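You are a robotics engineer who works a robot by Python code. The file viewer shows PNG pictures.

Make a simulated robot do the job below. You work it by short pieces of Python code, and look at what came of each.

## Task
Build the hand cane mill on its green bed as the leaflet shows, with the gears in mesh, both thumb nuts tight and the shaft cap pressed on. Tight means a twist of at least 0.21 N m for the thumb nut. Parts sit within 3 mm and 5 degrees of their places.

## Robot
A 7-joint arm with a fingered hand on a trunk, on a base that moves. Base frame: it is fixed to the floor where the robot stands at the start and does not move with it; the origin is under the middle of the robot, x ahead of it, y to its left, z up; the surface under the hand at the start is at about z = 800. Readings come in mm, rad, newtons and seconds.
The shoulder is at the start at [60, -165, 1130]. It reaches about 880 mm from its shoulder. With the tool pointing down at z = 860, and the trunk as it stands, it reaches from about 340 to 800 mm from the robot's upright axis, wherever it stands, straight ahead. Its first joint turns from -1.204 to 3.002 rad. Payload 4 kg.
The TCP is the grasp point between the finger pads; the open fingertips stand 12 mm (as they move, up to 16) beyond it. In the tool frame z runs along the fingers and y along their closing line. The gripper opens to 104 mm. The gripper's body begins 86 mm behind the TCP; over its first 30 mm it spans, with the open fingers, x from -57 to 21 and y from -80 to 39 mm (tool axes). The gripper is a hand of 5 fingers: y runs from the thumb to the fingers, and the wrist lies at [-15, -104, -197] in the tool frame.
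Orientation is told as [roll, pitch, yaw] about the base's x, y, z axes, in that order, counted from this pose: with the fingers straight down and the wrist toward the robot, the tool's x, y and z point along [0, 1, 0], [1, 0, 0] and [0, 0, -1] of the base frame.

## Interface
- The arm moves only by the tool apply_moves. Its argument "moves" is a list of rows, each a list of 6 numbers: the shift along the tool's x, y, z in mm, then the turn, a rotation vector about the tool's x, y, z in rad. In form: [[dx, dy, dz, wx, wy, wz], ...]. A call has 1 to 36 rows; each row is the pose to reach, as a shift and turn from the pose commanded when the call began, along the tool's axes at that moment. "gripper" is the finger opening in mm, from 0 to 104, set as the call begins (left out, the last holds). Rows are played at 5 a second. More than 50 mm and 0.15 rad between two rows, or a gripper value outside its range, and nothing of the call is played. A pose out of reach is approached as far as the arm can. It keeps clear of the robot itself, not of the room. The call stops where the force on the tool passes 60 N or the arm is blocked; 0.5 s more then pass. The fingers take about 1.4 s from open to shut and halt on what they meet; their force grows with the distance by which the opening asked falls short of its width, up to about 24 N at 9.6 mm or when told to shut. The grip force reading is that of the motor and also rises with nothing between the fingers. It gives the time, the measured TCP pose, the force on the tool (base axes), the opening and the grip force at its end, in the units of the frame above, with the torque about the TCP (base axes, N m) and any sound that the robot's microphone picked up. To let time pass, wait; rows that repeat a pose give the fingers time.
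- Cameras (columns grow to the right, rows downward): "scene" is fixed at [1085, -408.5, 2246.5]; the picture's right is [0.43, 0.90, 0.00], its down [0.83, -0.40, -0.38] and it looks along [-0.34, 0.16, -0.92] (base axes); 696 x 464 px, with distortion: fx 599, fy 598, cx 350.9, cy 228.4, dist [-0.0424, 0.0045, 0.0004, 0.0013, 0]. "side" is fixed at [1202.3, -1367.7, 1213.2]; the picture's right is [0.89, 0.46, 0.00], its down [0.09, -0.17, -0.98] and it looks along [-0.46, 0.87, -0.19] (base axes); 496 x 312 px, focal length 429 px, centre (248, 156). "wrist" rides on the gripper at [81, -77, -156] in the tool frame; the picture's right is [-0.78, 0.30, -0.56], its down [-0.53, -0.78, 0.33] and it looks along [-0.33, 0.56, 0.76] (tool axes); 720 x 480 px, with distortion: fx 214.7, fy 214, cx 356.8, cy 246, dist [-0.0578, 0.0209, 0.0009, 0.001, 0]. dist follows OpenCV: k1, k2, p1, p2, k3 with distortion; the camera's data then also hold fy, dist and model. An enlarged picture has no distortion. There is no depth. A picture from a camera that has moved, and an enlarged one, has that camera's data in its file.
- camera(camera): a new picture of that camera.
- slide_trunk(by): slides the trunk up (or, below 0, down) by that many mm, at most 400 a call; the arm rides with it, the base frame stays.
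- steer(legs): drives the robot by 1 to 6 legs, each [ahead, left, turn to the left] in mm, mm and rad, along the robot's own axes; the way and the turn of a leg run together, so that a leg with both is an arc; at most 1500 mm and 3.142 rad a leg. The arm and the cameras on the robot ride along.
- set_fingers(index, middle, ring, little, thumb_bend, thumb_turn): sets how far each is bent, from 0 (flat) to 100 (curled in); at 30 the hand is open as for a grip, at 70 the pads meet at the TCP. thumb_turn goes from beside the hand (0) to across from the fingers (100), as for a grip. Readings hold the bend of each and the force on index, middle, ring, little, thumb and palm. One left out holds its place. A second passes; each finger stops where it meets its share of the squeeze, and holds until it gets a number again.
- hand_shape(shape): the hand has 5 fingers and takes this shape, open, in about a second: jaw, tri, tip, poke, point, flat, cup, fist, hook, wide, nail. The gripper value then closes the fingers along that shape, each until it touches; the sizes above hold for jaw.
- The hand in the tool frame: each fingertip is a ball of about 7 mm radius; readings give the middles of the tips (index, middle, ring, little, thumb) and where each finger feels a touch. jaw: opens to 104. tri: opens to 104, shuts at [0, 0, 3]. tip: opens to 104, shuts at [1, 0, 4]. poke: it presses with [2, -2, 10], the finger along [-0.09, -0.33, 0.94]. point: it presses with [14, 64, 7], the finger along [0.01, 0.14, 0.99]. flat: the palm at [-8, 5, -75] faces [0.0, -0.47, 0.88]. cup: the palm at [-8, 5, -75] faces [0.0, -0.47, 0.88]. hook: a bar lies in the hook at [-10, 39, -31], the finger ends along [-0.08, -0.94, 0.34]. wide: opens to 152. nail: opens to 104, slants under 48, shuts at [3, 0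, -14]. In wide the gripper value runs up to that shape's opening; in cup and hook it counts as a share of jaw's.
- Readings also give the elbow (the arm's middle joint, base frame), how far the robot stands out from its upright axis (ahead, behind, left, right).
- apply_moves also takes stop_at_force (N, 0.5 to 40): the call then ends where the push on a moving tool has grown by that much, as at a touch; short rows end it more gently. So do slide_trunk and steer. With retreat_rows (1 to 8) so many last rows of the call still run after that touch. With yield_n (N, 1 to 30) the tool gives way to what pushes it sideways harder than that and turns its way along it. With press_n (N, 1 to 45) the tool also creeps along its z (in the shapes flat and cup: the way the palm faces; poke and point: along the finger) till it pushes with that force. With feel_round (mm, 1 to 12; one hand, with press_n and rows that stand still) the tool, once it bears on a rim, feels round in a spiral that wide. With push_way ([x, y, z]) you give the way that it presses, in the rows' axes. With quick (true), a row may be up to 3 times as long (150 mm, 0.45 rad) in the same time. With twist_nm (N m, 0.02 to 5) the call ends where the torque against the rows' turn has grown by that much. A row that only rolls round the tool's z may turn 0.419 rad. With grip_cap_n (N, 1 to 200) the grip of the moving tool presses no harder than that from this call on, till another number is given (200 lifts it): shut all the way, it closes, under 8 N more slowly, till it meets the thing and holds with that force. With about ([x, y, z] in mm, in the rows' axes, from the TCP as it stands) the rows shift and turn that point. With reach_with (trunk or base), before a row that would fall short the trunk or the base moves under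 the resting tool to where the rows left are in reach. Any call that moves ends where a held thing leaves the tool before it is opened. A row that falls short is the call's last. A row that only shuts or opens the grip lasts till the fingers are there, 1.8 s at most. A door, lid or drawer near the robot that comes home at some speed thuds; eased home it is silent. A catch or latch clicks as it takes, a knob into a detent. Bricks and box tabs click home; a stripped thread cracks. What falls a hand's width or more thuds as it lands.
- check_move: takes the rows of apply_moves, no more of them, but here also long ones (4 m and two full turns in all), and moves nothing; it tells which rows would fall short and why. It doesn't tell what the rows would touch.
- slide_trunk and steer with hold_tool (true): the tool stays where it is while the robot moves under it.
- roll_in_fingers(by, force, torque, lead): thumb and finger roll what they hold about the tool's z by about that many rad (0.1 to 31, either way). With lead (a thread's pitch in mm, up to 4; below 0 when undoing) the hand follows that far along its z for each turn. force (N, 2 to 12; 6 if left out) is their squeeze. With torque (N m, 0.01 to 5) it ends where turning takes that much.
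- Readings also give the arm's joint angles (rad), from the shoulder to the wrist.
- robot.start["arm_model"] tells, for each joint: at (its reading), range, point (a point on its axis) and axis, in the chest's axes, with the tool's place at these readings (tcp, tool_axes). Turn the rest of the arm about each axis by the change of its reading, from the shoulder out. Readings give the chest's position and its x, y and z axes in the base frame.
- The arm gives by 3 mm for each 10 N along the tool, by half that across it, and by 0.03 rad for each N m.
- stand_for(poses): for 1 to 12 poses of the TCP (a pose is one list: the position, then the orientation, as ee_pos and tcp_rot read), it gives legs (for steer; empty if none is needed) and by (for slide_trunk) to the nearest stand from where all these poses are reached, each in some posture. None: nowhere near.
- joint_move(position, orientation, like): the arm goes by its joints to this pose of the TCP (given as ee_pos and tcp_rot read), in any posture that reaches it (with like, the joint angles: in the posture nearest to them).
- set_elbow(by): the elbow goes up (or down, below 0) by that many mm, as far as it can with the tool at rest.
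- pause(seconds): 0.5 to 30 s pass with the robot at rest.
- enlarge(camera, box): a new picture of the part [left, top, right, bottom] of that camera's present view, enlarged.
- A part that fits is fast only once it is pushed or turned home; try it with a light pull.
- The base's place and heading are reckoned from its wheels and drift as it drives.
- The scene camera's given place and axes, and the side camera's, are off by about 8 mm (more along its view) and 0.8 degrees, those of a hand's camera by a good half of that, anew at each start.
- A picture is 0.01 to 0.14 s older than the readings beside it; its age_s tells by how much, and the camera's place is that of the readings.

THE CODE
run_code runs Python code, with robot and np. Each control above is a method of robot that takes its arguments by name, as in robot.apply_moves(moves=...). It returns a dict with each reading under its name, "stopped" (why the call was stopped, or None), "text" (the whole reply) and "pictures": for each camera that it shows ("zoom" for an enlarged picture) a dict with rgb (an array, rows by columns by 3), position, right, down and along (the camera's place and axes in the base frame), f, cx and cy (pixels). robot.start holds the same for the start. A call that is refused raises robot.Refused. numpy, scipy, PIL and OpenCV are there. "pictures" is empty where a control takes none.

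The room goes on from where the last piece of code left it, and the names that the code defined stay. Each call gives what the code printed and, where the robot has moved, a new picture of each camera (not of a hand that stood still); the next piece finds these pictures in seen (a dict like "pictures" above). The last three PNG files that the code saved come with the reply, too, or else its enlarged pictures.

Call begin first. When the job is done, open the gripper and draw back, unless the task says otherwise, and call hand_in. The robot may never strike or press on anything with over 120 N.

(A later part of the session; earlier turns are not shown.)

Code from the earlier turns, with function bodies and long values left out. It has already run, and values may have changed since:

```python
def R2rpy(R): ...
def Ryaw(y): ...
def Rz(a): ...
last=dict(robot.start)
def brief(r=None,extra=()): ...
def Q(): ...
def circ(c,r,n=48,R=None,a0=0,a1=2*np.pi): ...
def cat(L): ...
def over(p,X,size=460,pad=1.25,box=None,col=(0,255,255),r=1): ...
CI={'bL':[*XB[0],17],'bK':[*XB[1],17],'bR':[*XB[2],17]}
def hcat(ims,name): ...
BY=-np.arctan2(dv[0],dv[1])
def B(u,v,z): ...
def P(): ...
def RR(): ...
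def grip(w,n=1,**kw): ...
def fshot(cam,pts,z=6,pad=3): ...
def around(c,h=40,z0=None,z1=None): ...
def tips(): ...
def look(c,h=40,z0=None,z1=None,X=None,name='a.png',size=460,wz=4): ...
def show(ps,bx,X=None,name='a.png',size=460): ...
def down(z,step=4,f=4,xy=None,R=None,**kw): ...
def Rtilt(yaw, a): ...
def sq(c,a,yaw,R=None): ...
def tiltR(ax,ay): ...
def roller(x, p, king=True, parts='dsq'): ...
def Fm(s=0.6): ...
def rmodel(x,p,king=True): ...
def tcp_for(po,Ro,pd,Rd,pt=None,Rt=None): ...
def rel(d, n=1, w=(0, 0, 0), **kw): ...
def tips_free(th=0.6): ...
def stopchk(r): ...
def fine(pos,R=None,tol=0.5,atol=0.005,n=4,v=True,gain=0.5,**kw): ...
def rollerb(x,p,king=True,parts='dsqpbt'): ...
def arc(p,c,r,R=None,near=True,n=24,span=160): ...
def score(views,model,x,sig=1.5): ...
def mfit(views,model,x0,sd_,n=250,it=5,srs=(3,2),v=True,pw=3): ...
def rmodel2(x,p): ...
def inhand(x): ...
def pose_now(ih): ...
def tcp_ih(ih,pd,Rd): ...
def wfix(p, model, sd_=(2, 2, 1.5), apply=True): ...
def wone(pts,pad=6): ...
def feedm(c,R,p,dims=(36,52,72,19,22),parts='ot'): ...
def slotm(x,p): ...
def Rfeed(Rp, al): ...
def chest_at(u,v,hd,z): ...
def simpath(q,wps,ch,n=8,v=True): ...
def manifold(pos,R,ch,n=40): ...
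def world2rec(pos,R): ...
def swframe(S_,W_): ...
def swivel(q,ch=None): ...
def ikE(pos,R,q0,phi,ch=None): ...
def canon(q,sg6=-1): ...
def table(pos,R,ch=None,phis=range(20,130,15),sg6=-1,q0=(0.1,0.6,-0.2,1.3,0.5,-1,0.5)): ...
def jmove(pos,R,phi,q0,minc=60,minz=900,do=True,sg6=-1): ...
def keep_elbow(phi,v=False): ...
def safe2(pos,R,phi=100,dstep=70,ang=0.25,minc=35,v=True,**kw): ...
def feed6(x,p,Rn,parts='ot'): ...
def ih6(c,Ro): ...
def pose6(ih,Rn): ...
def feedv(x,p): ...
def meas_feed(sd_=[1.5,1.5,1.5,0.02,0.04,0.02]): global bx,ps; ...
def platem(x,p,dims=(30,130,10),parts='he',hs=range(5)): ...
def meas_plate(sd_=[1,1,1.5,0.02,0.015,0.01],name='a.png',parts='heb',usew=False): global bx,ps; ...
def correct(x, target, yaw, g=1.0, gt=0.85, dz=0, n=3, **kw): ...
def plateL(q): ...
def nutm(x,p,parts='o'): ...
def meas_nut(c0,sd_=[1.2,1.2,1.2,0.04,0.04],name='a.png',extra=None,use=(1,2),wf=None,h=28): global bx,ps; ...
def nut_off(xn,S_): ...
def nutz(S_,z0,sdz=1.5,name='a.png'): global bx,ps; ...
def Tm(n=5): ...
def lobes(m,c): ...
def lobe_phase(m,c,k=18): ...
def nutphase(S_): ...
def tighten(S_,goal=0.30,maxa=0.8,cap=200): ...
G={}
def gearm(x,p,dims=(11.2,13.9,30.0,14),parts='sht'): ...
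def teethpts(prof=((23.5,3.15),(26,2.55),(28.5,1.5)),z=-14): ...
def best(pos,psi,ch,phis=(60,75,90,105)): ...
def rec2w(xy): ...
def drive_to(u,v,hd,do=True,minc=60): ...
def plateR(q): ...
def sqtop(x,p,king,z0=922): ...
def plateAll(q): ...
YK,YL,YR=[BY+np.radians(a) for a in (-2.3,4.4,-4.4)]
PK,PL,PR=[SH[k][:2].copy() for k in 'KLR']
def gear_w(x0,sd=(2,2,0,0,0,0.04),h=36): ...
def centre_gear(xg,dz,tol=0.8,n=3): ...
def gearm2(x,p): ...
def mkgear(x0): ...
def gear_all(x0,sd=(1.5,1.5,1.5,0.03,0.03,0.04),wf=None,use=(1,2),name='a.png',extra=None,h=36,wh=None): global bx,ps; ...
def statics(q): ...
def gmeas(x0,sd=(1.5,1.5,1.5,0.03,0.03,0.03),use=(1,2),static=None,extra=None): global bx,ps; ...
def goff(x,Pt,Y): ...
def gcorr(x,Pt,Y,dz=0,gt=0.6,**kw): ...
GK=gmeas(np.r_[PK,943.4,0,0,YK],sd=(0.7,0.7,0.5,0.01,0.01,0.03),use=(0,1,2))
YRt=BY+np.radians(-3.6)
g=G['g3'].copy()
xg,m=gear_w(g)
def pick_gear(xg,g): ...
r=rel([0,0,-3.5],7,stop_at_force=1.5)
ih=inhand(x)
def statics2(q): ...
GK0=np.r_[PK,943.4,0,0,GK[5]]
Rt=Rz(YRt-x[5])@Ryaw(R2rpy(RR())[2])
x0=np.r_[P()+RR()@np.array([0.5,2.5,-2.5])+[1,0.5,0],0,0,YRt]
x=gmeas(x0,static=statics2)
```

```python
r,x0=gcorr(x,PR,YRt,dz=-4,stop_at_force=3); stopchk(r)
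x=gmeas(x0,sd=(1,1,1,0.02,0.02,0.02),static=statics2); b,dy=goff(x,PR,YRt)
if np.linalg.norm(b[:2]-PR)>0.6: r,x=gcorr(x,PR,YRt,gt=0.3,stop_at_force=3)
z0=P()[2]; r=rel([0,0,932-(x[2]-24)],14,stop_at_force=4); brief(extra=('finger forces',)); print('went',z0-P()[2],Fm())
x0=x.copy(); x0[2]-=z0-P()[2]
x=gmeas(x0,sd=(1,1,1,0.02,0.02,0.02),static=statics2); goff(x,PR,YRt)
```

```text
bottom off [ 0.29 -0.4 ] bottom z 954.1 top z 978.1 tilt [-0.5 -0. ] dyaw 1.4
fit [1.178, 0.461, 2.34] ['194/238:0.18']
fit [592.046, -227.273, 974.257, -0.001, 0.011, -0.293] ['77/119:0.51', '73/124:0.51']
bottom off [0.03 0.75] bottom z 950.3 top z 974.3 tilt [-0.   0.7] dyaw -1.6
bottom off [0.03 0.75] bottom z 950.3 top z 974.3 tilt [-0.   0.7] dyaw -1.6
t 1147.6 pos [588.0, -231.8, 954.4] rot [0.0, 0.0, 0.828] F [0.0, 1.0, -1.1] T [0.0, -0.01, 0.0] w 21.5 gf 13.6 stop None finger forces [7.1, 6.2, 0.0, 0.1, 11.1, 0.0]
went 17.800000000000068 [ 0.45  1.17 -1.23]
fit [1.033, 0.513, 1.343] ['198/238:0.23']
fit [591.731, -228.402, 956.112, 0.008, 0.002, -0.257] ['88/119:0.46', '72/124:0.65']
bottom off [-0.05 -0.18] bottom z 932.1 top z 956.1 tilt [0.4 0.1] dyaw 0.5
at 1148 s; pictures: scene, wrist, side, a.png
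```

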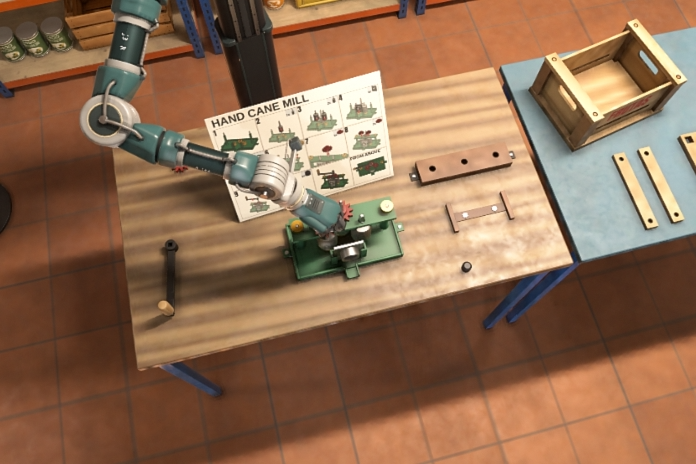

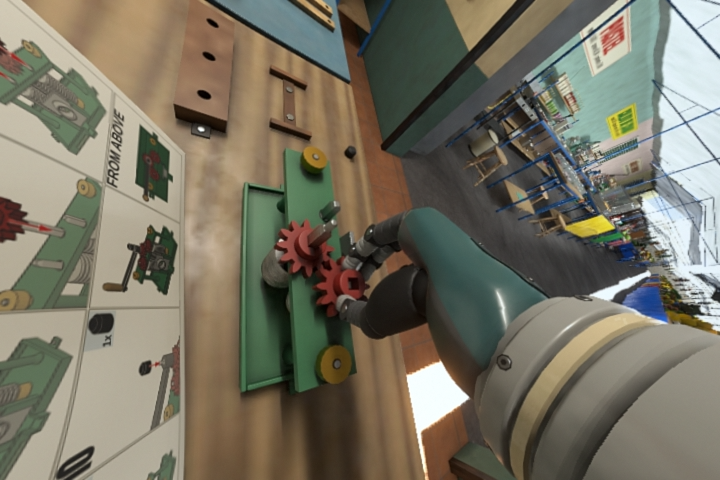

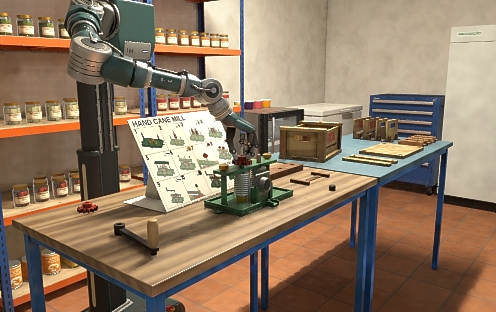

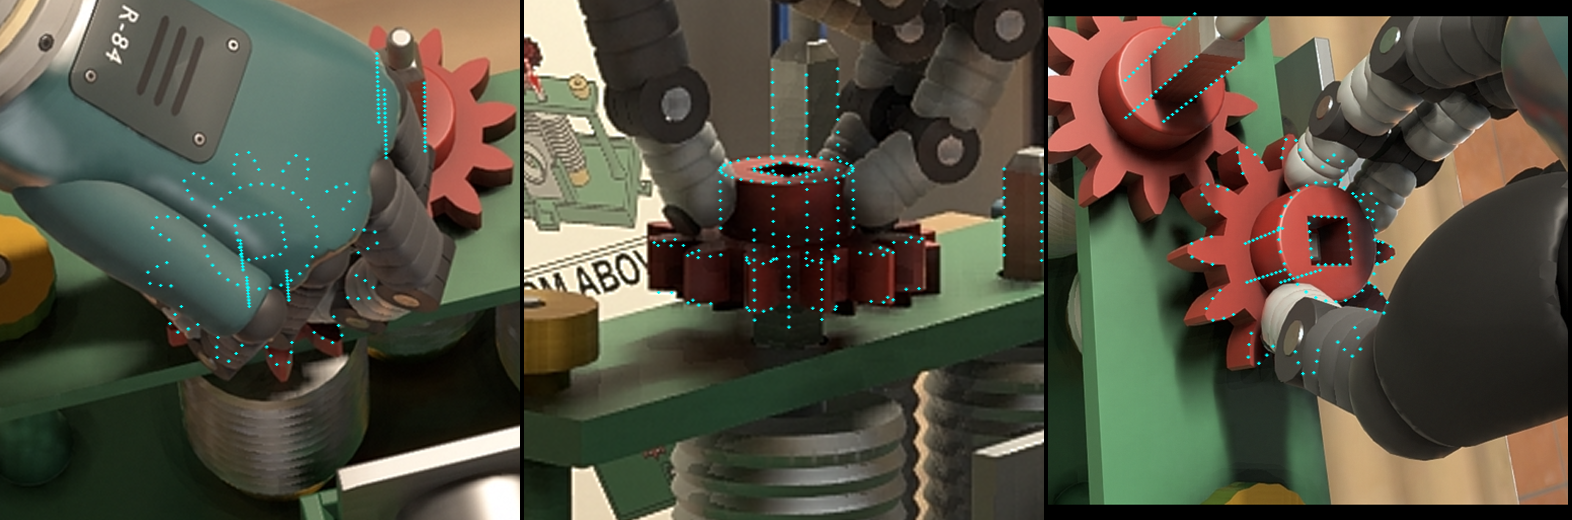

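```python
z0=P()[2]; r=rel([0,0.3,-15],18,stop_at_force=4); brief(extra=('finger forces',)); print('went',z0-P()[2],Fm())
x0=x.copy(); x0[2]=max(943.4,x[2]-(z0-P()[2]))
x=gmeas(x0,sd=(1,1,1,0.02,0.02,0.02),static=statics2); goff(x,PR,YRt)
```

```text
t 1152.6 pos [591.0, -234.1, 942.8] rot [0.0, 0.0, 0.828] F [1.0, -0.8, -0.8] T [-0.02, -0.01, -0.03] w 21.7 gf 13.7 stop stopped in row 18: the force on the tool changed by as much as was asked; the commanded pose now lies on the row's line, as far along as the tool got finger forces [6.8, 5.8, 0.0, 0.1, 10.8, 0.0]
went 11.5 [ 0.71  0.78 -0.99]
fit [-0.491, 0.322, 1.527] ['197/238:0.19']
fit [591.794, -228.342, 943.426, 0.008, -0.023, -0.278] ['65/118:0.70', '79/124:0.58']
bottom off [ 0.62 -0.12] bottom z 919.4 top z 943.4 tilt [ 0.5 -1.3] dyaw -0.7
at 1153 s; pictures: scene, wrist, side, a.png
```

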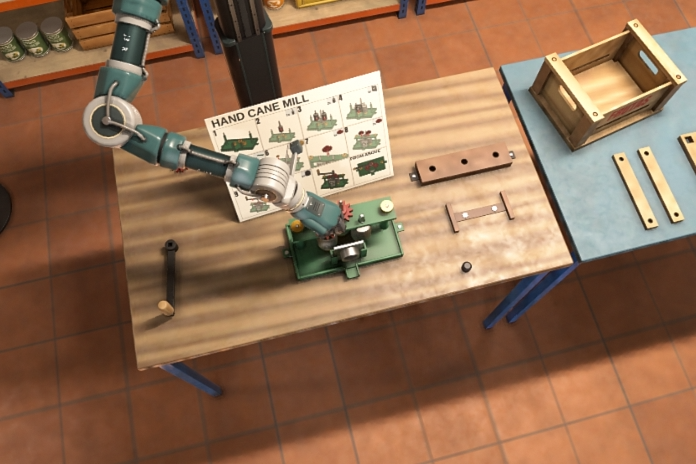

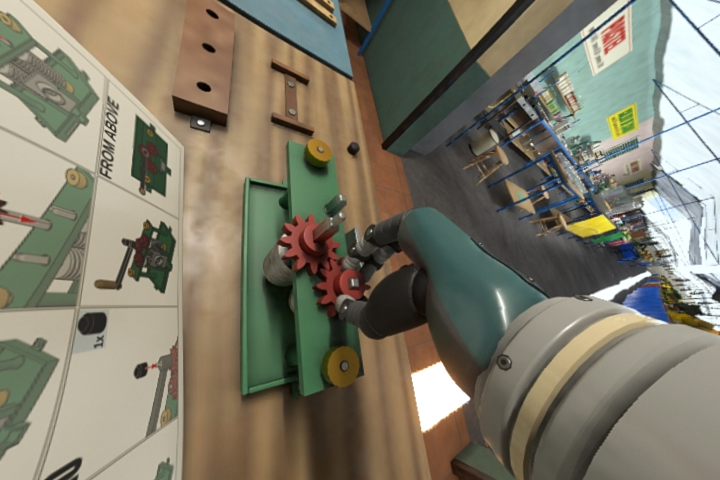

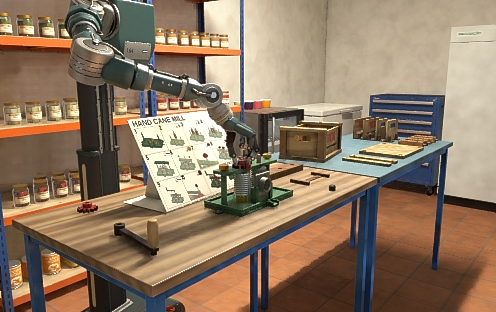

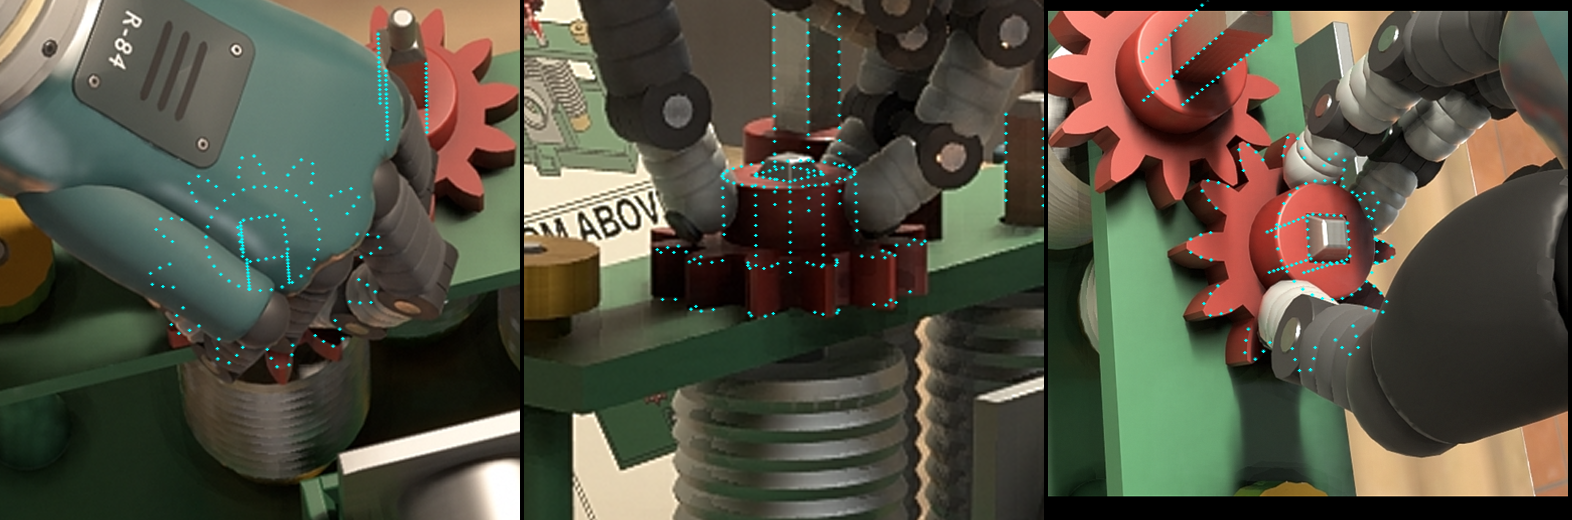

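```python
grip(27,1); grip(38,2); print(Fm(),last['finger forces'])
stopchk(rel([0,0,20],4,stop_at_force=3)); stopchk(rel([0,0,65],4,stop_at_force=4))
R75=Ryaw(BY+np.radians(75))
safe2(B(-40,-300,1010),R75,phi=88,v=False)
def gfix(Pt,Y):
    x0=np.r_[Pt,943.4,0,0,Y]; bx=around(x0[:3]-np.array([0,0,12]),36); ps=[fshot('scene',bx),fshot('side',bx)]
    md=mkgear(x0); x=mfit(ps,md,x0,(0.7,0.7,0.7,0.01,0.01,0.04),n=200,it=5); goff(x,Pt,Y); print('  yaw',np.degrees(x[5]-BY).round(1)); return x,ps,md
GK,_,_=gfix(PK,YK); GR,_,_=gfix(PR,YRt)
bx=around(B(0,0,935),75,910,990); show([fshot('scene',bx),fshot('side',bx)],bx,None,'b.png',700)
g=G['g1'].copy()
safe2(B(-190,-430,960),R75,phi=80,v=False)
grip(40,1)
safe2(g[:3]+[0,0,25],R75,phi=75)
xg,m=gear_w(g); print(xg-g,np.degrees(xg[5]-BY))
hcat([over(m,gearm(xg,m)[0],500)],'a.png')
```

```text
[ 0.1  -0.02  0.44] [0.1, 0.2, 0.1, 0.0, 0.0, 0.0]
fit [570.635, -180.741, 943.185, 0.004, 0.012, -0.235] ['99/124:0.33', '68/116:0.47']
bottom off [-0.2  -0.29] bottom z 919.2 top z 943.2 tilt [0.2 0.7] dyaw 0.5
  yaw -1.8
fit [591.243, -228.31, 943.299, -0.003, 0.008, -0.269] ['112/124:0.32', '83/119:0.51']
bottom off [-0.69 -0.35] bottom z 919.3 top z 943.3 tilt [-0.2  0.5] dyaw -0.2
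  yaw -3.8
at [ 205.7 -485.7  850.6] [-0.01 -0.    1.11] q [-0.89  0.56  0.38  1.93  1.41 -1.06 -1.55] F [-0.2, 0.1, -0.1] clear 125 margin 0.26 sw 84 chest z 1376.2
fit [206.526, -486.492, 823.981, 0.0, 0.0, -0.637] ['67/124:0.68']
[-0.1  -0.69  0.    0.    0.   -0.  ] -24.875717740015716
at 1181 s; pictures: scene, wrist, side, b.png, a.png
```

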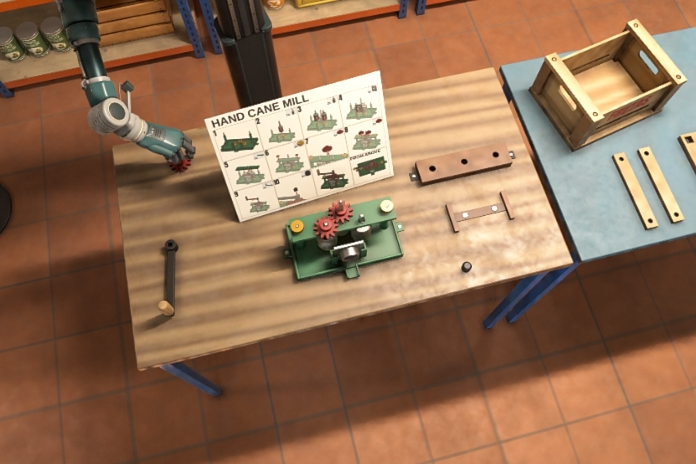

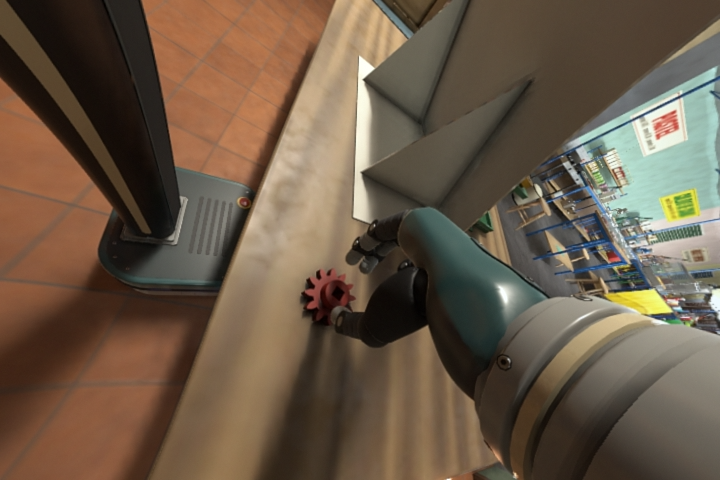

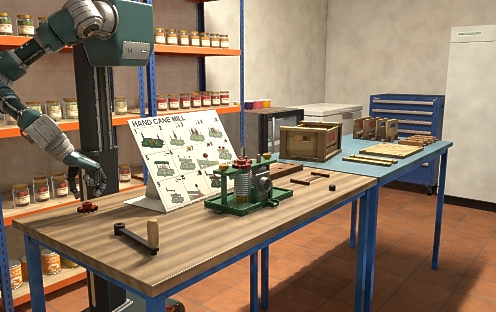

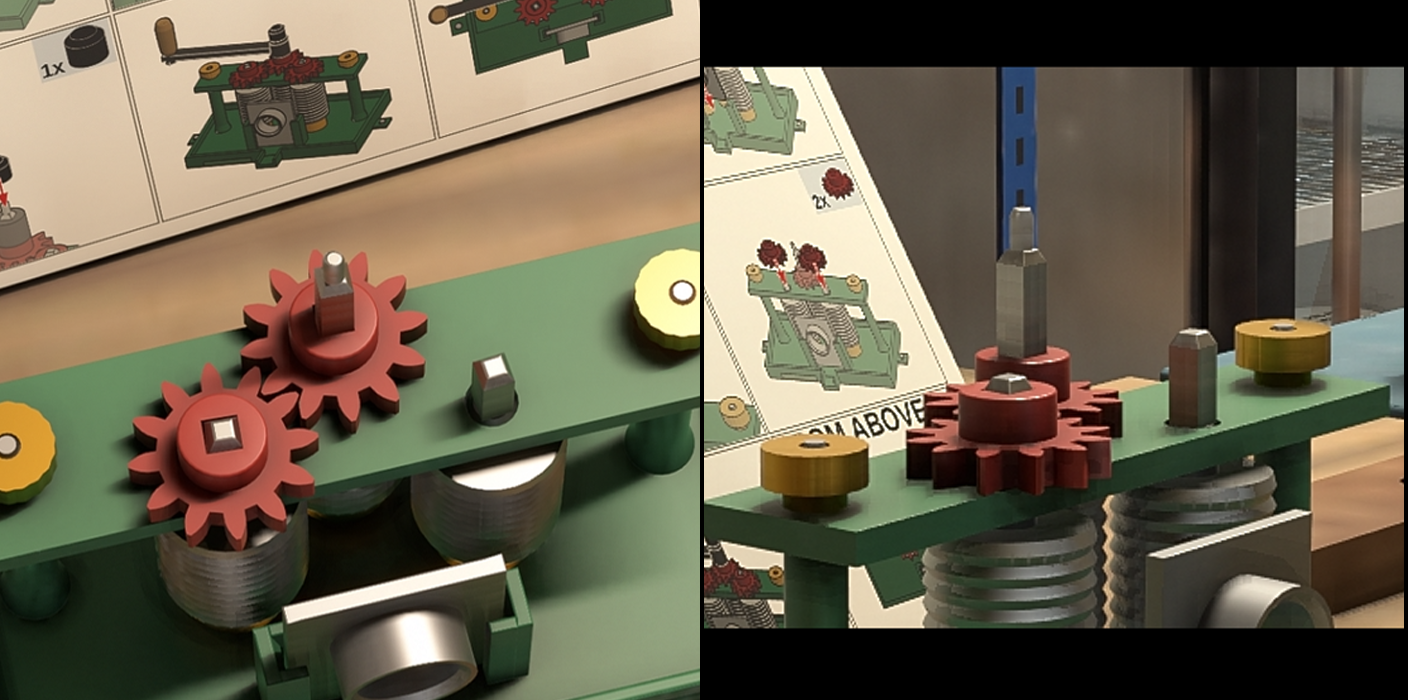

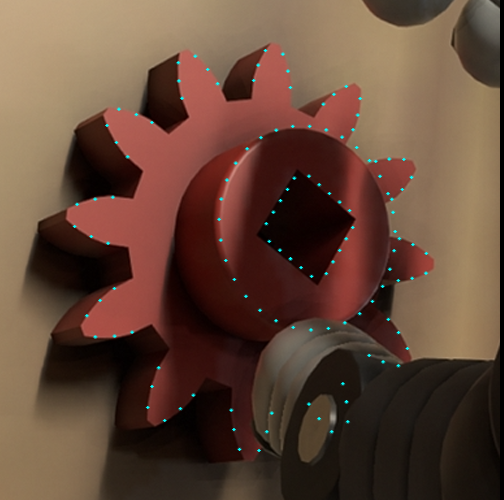

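```python
tg=lambda x: np.r_[x[:2],824-1.6]-RR()@np.array([0.3,1.5,0])
stopchk(rel(tg(xg)+[0,0,10]-P(),3,stop_at_force=3))
x2,m=gear_w(xg,(1.5,1.5,0,0,0,0.02)); xg=(xg+x2)/2
stopchk(rel(tg(xg)+[0,0,2]-P(),5,stop_at_force=3))
r=rel([0,0,-5],10,stop_at_force=1.5); print(r['stopped'],P(),Fm(),last['finger forces'])
if r['stopped']: rel([0,0,0.6],1)
x2,m=gear_w(xg,(1.5,1.5,0,0,0,0.02)); it=RR().T@((x2[:3]+xg[:3])/2-P()); print('in tool',it)
if np.hypot(it[0]-0.3,it[1]-1.5)>1.8: stopchk(rel(RR()@np.r_[it[0]-0.3,it[1]-1.5,0]*0.6,2,stop_at_force=3))
grip(31,1); grip(8,4,grip_cap_n=14); brief(extra=('finger forces','fingertips','touch'))
stopchk(rel([0,0,30],5)); print('weight',Fm(1.0))
x=gear_all(np.r_[P()+RR()@np.array([0.5,2.5,-2]),0,0,xg[5]],sd=(1.5,1.5,1.5,0.04,0.04,0.04)); print(x,np.degrees(x[5]-BY)); ih=inhand(x); print(ih[0])
```

```text
fit [207.278, -487.041, 823.981, 0.0, 0.0, -0.637] ['67/124:0.53']
stopped in row 9: the force on the tool changed by as much as was asked; the commanded pose now lies on the row's line, as far along as the tool got [ 207.31 -488.46  821.1 ] [ 0.16 -0.49  1.64] [0.0, 1.4, 0.0, 0.0, 0.0, 0.0]
fit [206.395, -486.785, 823.981, 0.0, 0.0, -0.637] ['59/124:0.82']
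in tool [ 0.79  1.27 -2.38]
t 1190.8 pos [206.5, -489.2, 822.6] rot [-0.005, -0.002, 1.104] F [0.0, 0.2, -0.1] T [0.01, 0.0, 0.04] w 24.3 gf 9.9 stop None finger forces [4.3, 3.9, 0.0, 0.0, 8.4, 0.0] fingertips [[8.6, 19.3, 3.4], [-7.5, 17.9, 2.9], [-24.3, -6.7, -62.7], [-36.5, -8.2, -68.3], [0.3, -16.7, 1.9]] touch [[6.2, 14.8, 3.6], [-4.9, 13.6, 2.7], None, None, [-0.7, -13.3, 2.6]]
weight [-0.04 -0.16 -2.08]
fit [207.881, -484.526, 854.047, -0.026, -0.001, -0.575] ['73/117:0.52', '56/124:0.62']
[ 207.88 -484.53  854.05   -0.03   -0.     -0.57] -21.32842430840862
[ 1.1   3.51 -2.65]
at 1193 s; pictures: scene, wrist, side, a.png
```

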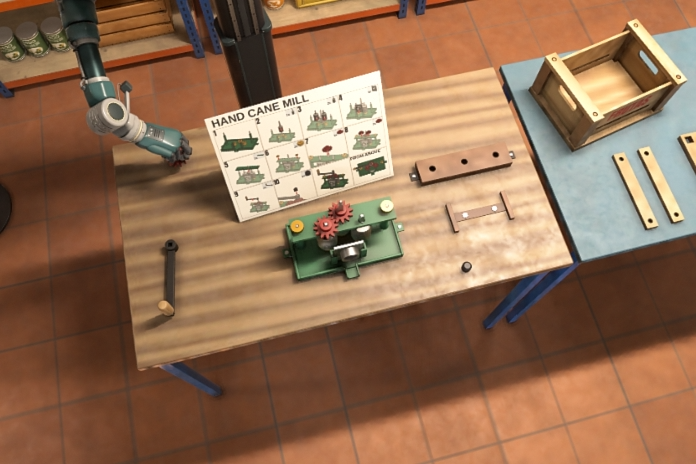

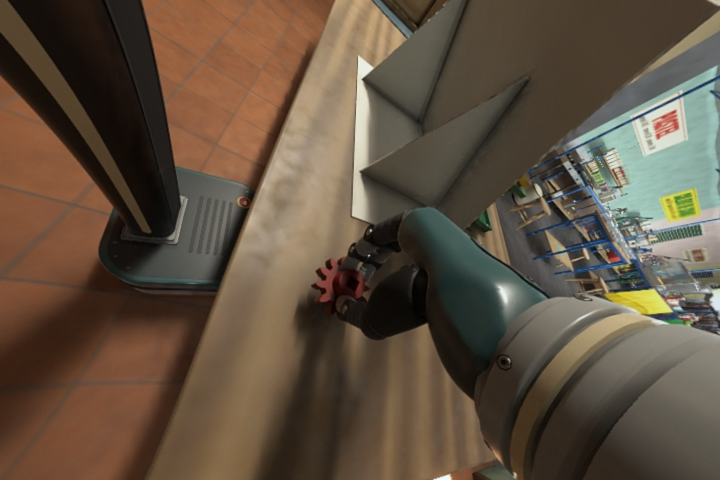

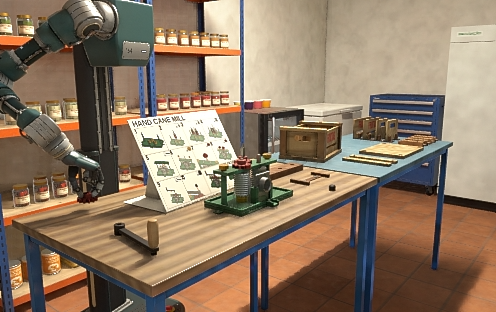

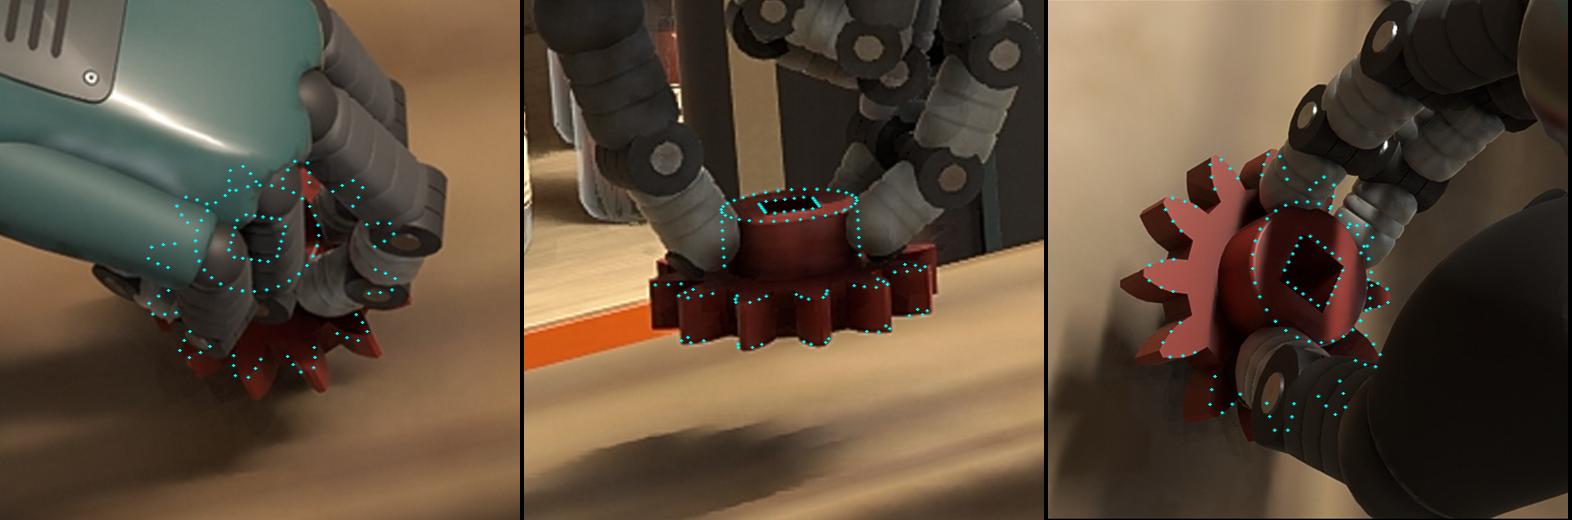

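```python
YLt=BY+np.radians(6.3)
print(last['gripper_force'],last['finger forces'])
safe2(B(-260,-410,900),RR(),phi=78,v=False)
safe2(B(-110,-360,1030),RR(),phi=85,v=False)
Rt=Rz(YLt-x[5])@Ryaw(R2rpy(RR())[2]); print('psi',np.degrees(R2rpy(Rt)[2]-BY))
safe2(np.r_[PL,1030]-Rt@np.array([0.5,2.8,0]),Rt,phi=88)
stopchk(rel([0,0,1000-P()[2]],3,stop_at_force=3))
def statics3(q):
    L=[plateAll(q)[0][:60],plateAll(q)[1][:60]]
    return cat([tuple(L),circ(CI['nR'][:3],14.85,24),plateR(q),gearm(GK,q,parts='t')])
x0=np.r_[P()+RR()@np.array([0.5,2.8,-2.5])+[1,0.5,0],0,0,YLt]
x=gmeas(x0,static=statics3); goff(x,PL,YLt)
```

```text
13.6 [6.6, 5.2, 0.0, 0.0, 11.9, 0.1]
psi 102.76430022207086
at [ 607.8 -147.  1028.6] [-0.    0.    1.59] q [ 1.27  0.43 -1.52  1.28  1.84 -0.98 -0.93] F [-0.5, 1.0, -2.2] clear 182 margin 0.83 sw 85 chest z 1373.4
fit [-0.583, -0.733, 0.91] ['155/224:0.48']
fit [608.712, -142.766, 1001.35, -0.018, 0.023, -0.08] ['60/116:0.85', '57/124:0.66']
bottom off [-0.31  0.61] bottom z 977.4 top z 1001.4 tilt [-1.1  1.3] dyaw 0.7
at 1217 s; pictures: scene, wrist, side, a.png
```

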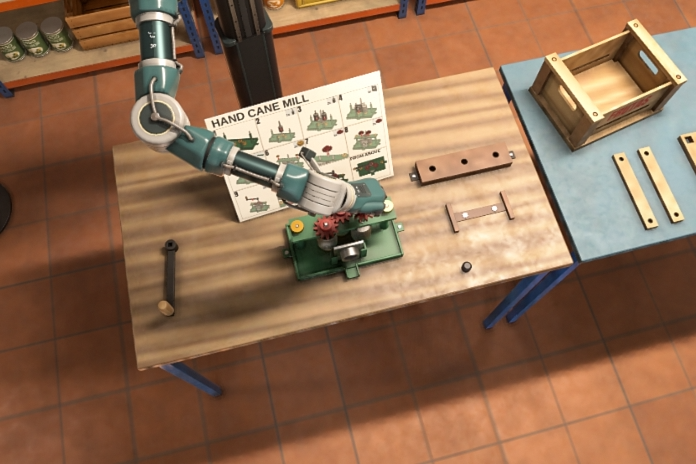

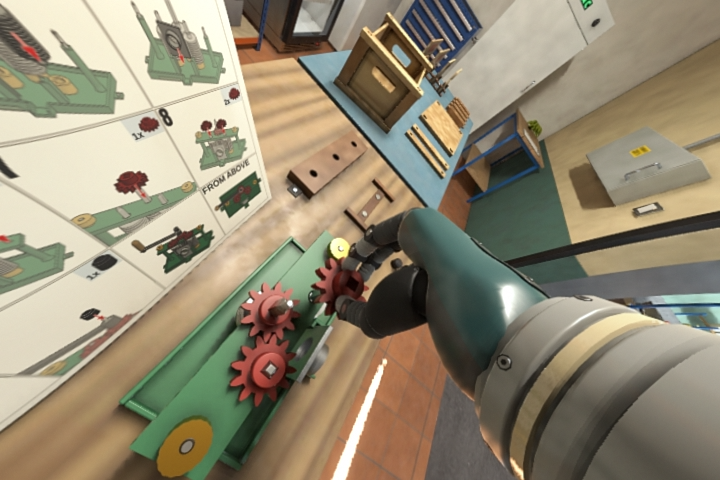

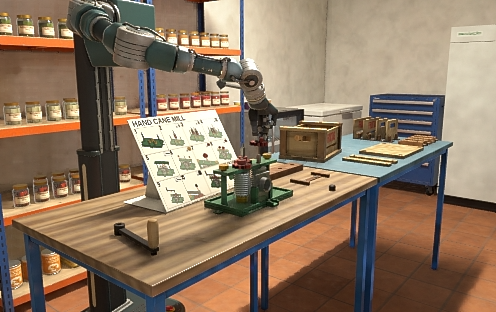

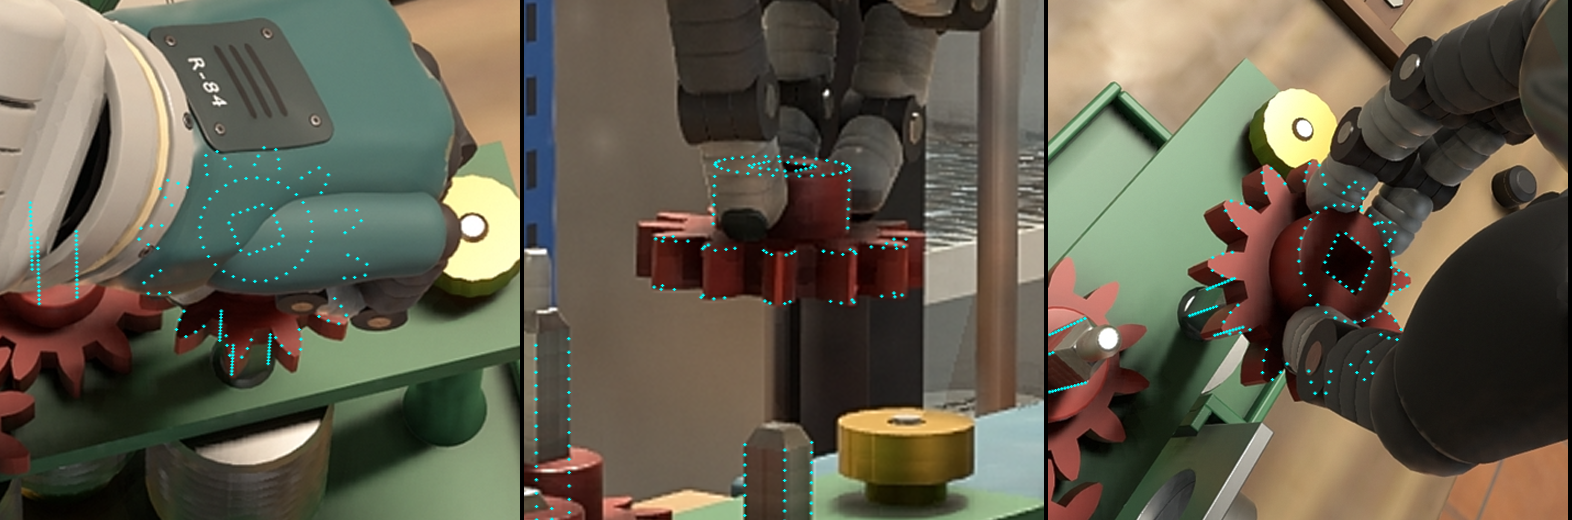

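```python
def statics3(q):
    L=[plateAll(q)[0][:60],plateAll(q)[1][:60]]
    return cat([tuple(L),gearm(GR,q,parts='t'),gearm(GK,q,parts='t')])
r,x0=gcorr(x,PL,YLt,dz=-3,gt=0.5,stop_at_force=3); stopchk(r)
stopchk(rel([0,0,950.5-(x0[2]-24)],8,stop_at_force=3)); x0[2]=974.5
x=gmeas(x0,sd=(1,1,1,0.02,0.02,0.02),static=statics3,use=(0,1,2)); b,dy=goff(x,PL,YLt)
for i in range(2):
    if np.linalg.norm(b[:2]-PL)<0.6: break
    r,x0=gcorr(x,PL,YLt,gt=0.3,stop_at_force=3)
    x=gmeas(x0,sd=(1,1,1,0.02,0.02,0.02),static=statics3,use=(0,1,2)); b,dy=goff(x,PL,YLt)
```

```text
bottom off [-0.31  0.61] bottom z 977.4 top z 1001.4 tilt [-1.1  1.3] dyaw 0.7
fit [-0.727, 1.504, -2.107] ['169/204:0.27']
fit [608.663, -143.988, 975.292, -0.014, 0.01, -0.088] ['29/124:0.37', '59/116:0.80', '58/124:0.54']
bottom off [-0.03 -0.52] bottom z 951.3 top z 975.3 tilt [-0.8  0.5] dyaw 0.3
at 1220 s; pictures: scene, wrist, side, a.png
```

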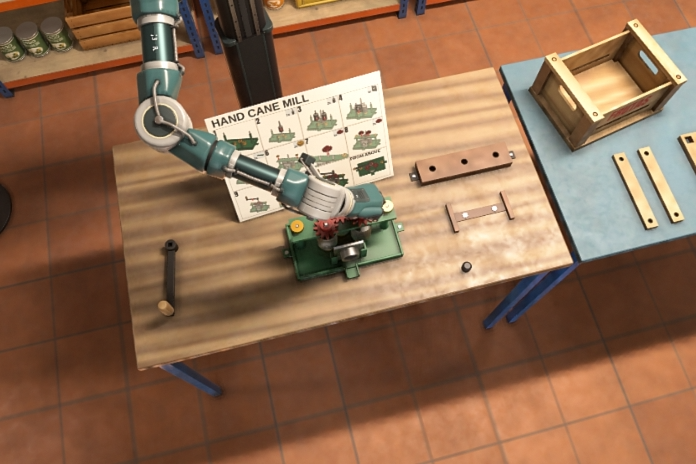

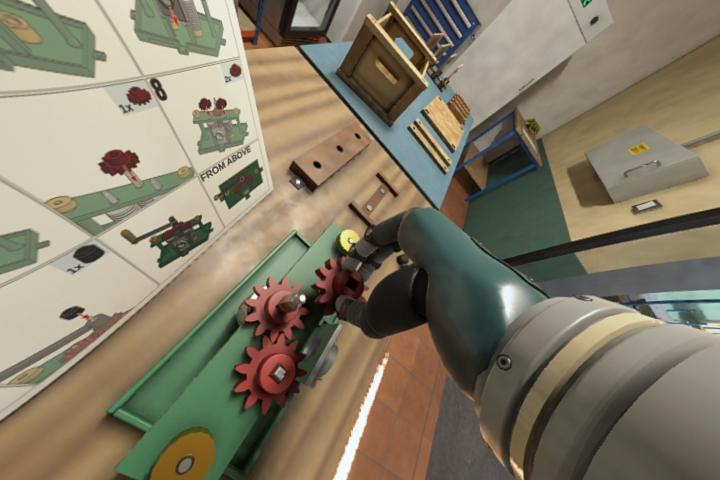

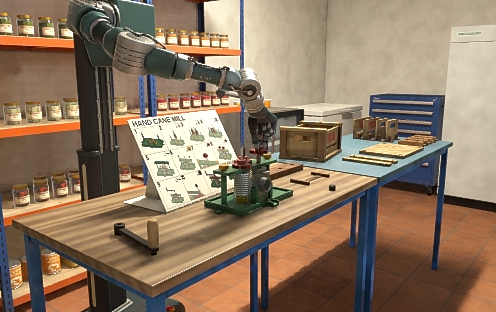

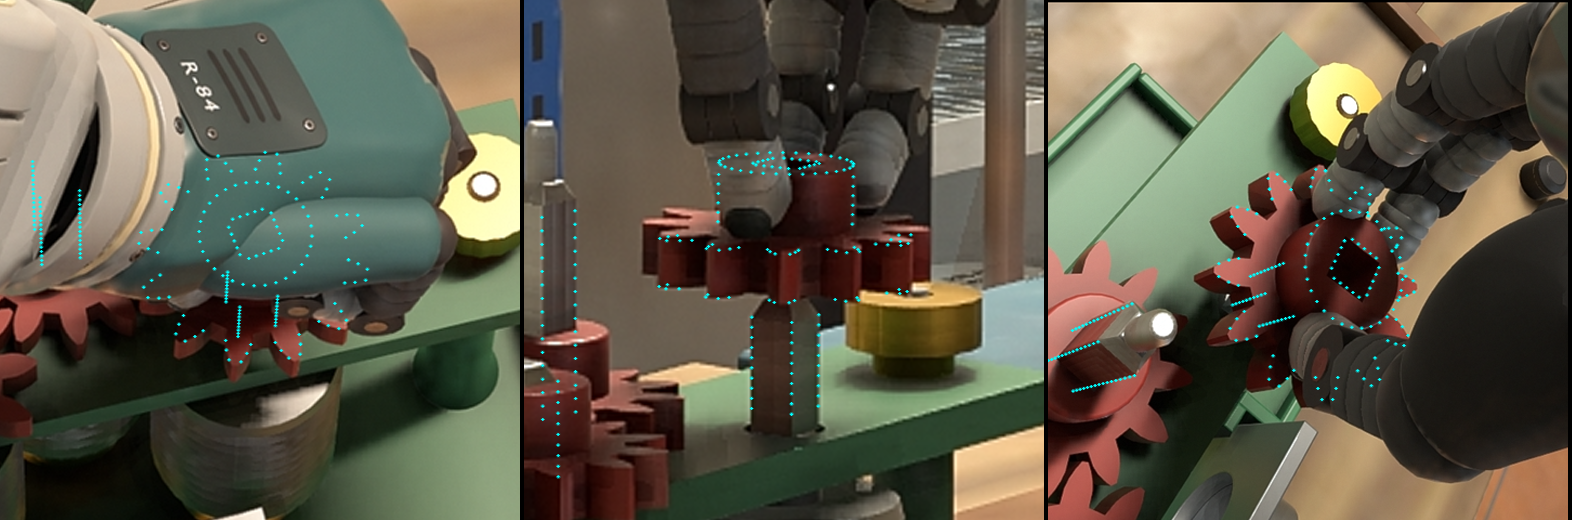

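```python
z0=P()[2]; r=rel([0,0.2,932-(x[2]-24)],14,stop_at_force=4); brief(extra=('finger forces',)); print('went',z0-P()[2],Fm())
x0=x.copy(); x0[2]-=z0-P()[2]
x=gmeas(x0,sd=(1,1,1,0.02,0.02,0.02),static=statics3,use=(0,1,2)); b,dy=goff(x,PL,YLt)
if not r['stopped'] and abs(dy)<0.035:
    z0=P()[2]; r=rel([0,0,-15],18,stop_at_force=4); brief(extra=('finger forces',)); print('went',z0-P()[2],Fm())
    x0=x.copy(); x0[2]=max(943.4,x[2]-(z0-P()[2]))
    x=gmeas(x0,sd=(1,1,1,0.02,0.02,0.02),static=statics3,use=(0,1,2)); goff(x,PL,YLt)
```

```text
t 1223.2 pos [609.3, -147.4, 954.6] rot [-0.011, -0.004, 1.578] F [-0.6, 0.6, -1.9] T [-0.03, 0.02, -0.01] w 19.7 gf 14.4 stop None finger forces [7.6, 6.9, 0.1, 0.0, 11.8, 0.0]
went 20.5 [-0.43  0.08 -1.87]
fit [-0.343, 0.095, -1.043] ['171/204:0.30']
fit [608.177, -144.093, 955.479, -0.003, 0.01, -0.091] ['32/124:0.70', '60/116:0.68', '51/124:0.70']
bottom off [-0.54 -0.35] bottom z 931.5 top z 955.5 tilt [-0.2  0.6] dyaw 0.1
t 1227.9 pos [607.3, -149.4, 943.3] rot [-0.012, -0.009, 1.576] F [-1.0, 0.7, -1.0] T [0.1, -0.01, 0.01] w 19.4 gf 13.9 stop stopped in row 18: the force on the tool changed by as much as was asked; the commanded pose now lies on the row's line, as far along as the tool got finger forces [6.1, 5.8, 0.1, 0.0, 11.2, 0.0]
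went 11.400000000000091 [-0.89  0.13 -0.5 ]
fit [0.654, 0.596, 0.126] ['161/204:0.38']
fit [608.335, -143.928, 943.221, -0.001, -0.005, -0.012] ['26/124:0.41', '60/116:0.83', '62/124:0.58']
bottom off [-0.01 -0.14] bottom z 919.2 top z 943.2 tilt [-0.1 -0.3] dyaw 4.6
at 1229 s; pictures: scene, wrist, side, a.png
```

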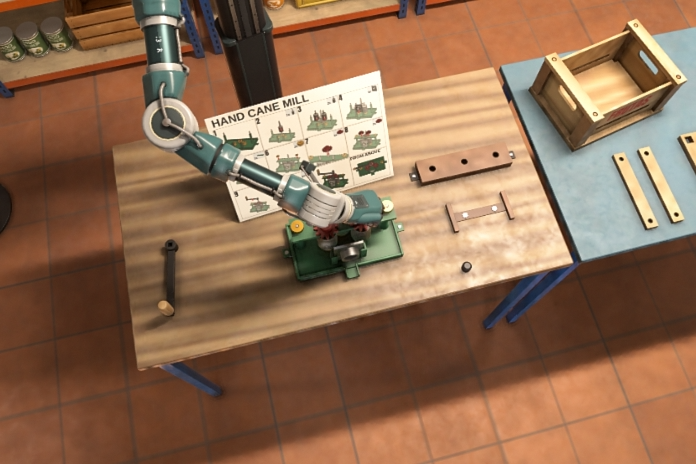

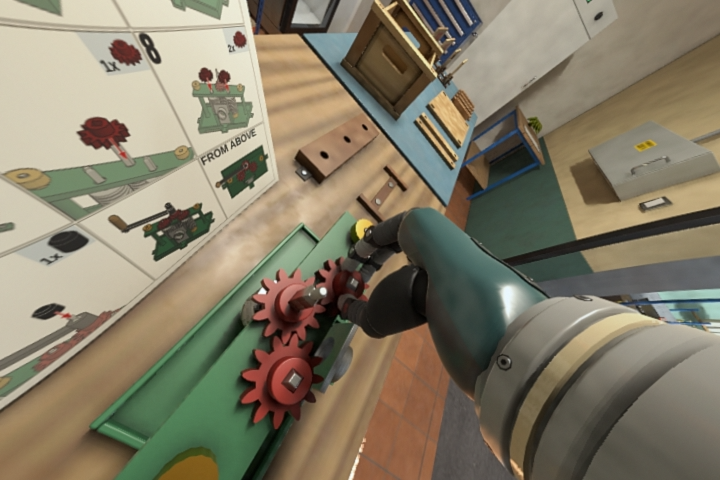

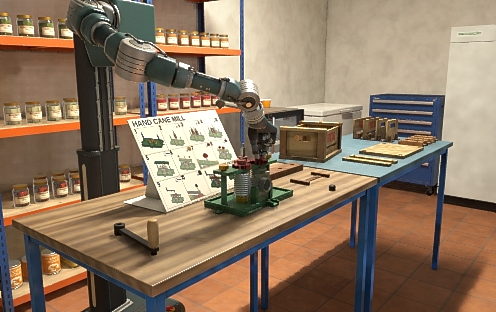

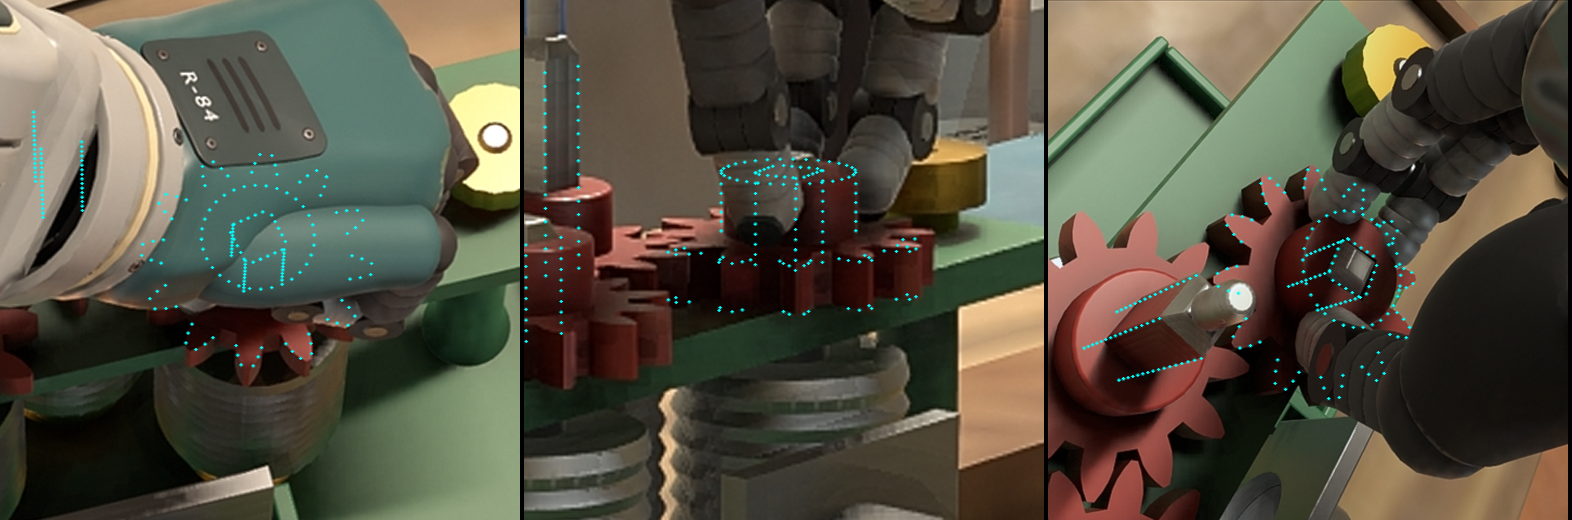

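```python
grip(27,1); grip(37,2); print(Fm(),last['finger forces'])
stopchk(rel([0,0,20],4,stop_at_force=3)); stopchk(rel([0,0,70],4,stop_at_force=4))
safe2(B(-10,-260,1030),Ryaw(BY+np.radians(80)),phi=88,v=False)
GK,_,mK=gfix(PK,YK); GR,_,mR=gfix(PR,YRt); GL,_,mL=gfix(PL,YLt+0.04)
bx=around(B(0,0,935),75,910,990); show([fshot('scene',bx),fshot('side',bx)],bx,None,'b.png',750)
sK=mfit([fshot('side',around(np.r_[PK,960],20)),fshot('scene',around(np.r_[PK,960],20)),wone(around(np.r_[PK,960],20),3)][:2],lambda y,p:sqtop(y,p,True,945),np.r_[PK,0,YK],[0.6,0.6,0,0.05],n=150,it=4); print(sK[:2],np.degrees(sK[3]-BY))
```

```text
[-0.2   0.15  0.06] [0.0, 0.0, 0.1, 0.1, 0.0, 0.0]
fit [570.64, -180.772, 943.19, 0.006, 0.011, -0.235] ['102/124:0.27', '67/116:0.43']
bottom off [-0.19 -0.25] bottom z 919.2 top z 943.2 tilt [0.4 0.7] dyaw 0.4
  yaw -1.9
fit [591.25, -228.31, 943.304, -0.003, 0.009, -0.269] ['113/124:0.33', '81/119:0.53']
bottom off [-0.69 -0.35] bottom z 919.3 top z 943.3 tilt [-0.2  0.5] dyaw -0.2
  yaw -3.8
fit [608.586, -143.846, 943.358, -0.001, 0.015, -0.021] ['119/124:0.30', '80/116:0.56']
bottom off [-0.24 -0.05] bottom z 919.4 top z 943.4 tilt [-0.1  0.8] dyaw 1.8
  yaw 10.4
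fit [570.359, -180.337, 0.0, -0.219] ['42/48:0.48', '48/48:0.39']
[ 570.36 -180.34] -0.9188261820862658
at 1243 s; pictures: scene, wrist, side, b.png
```

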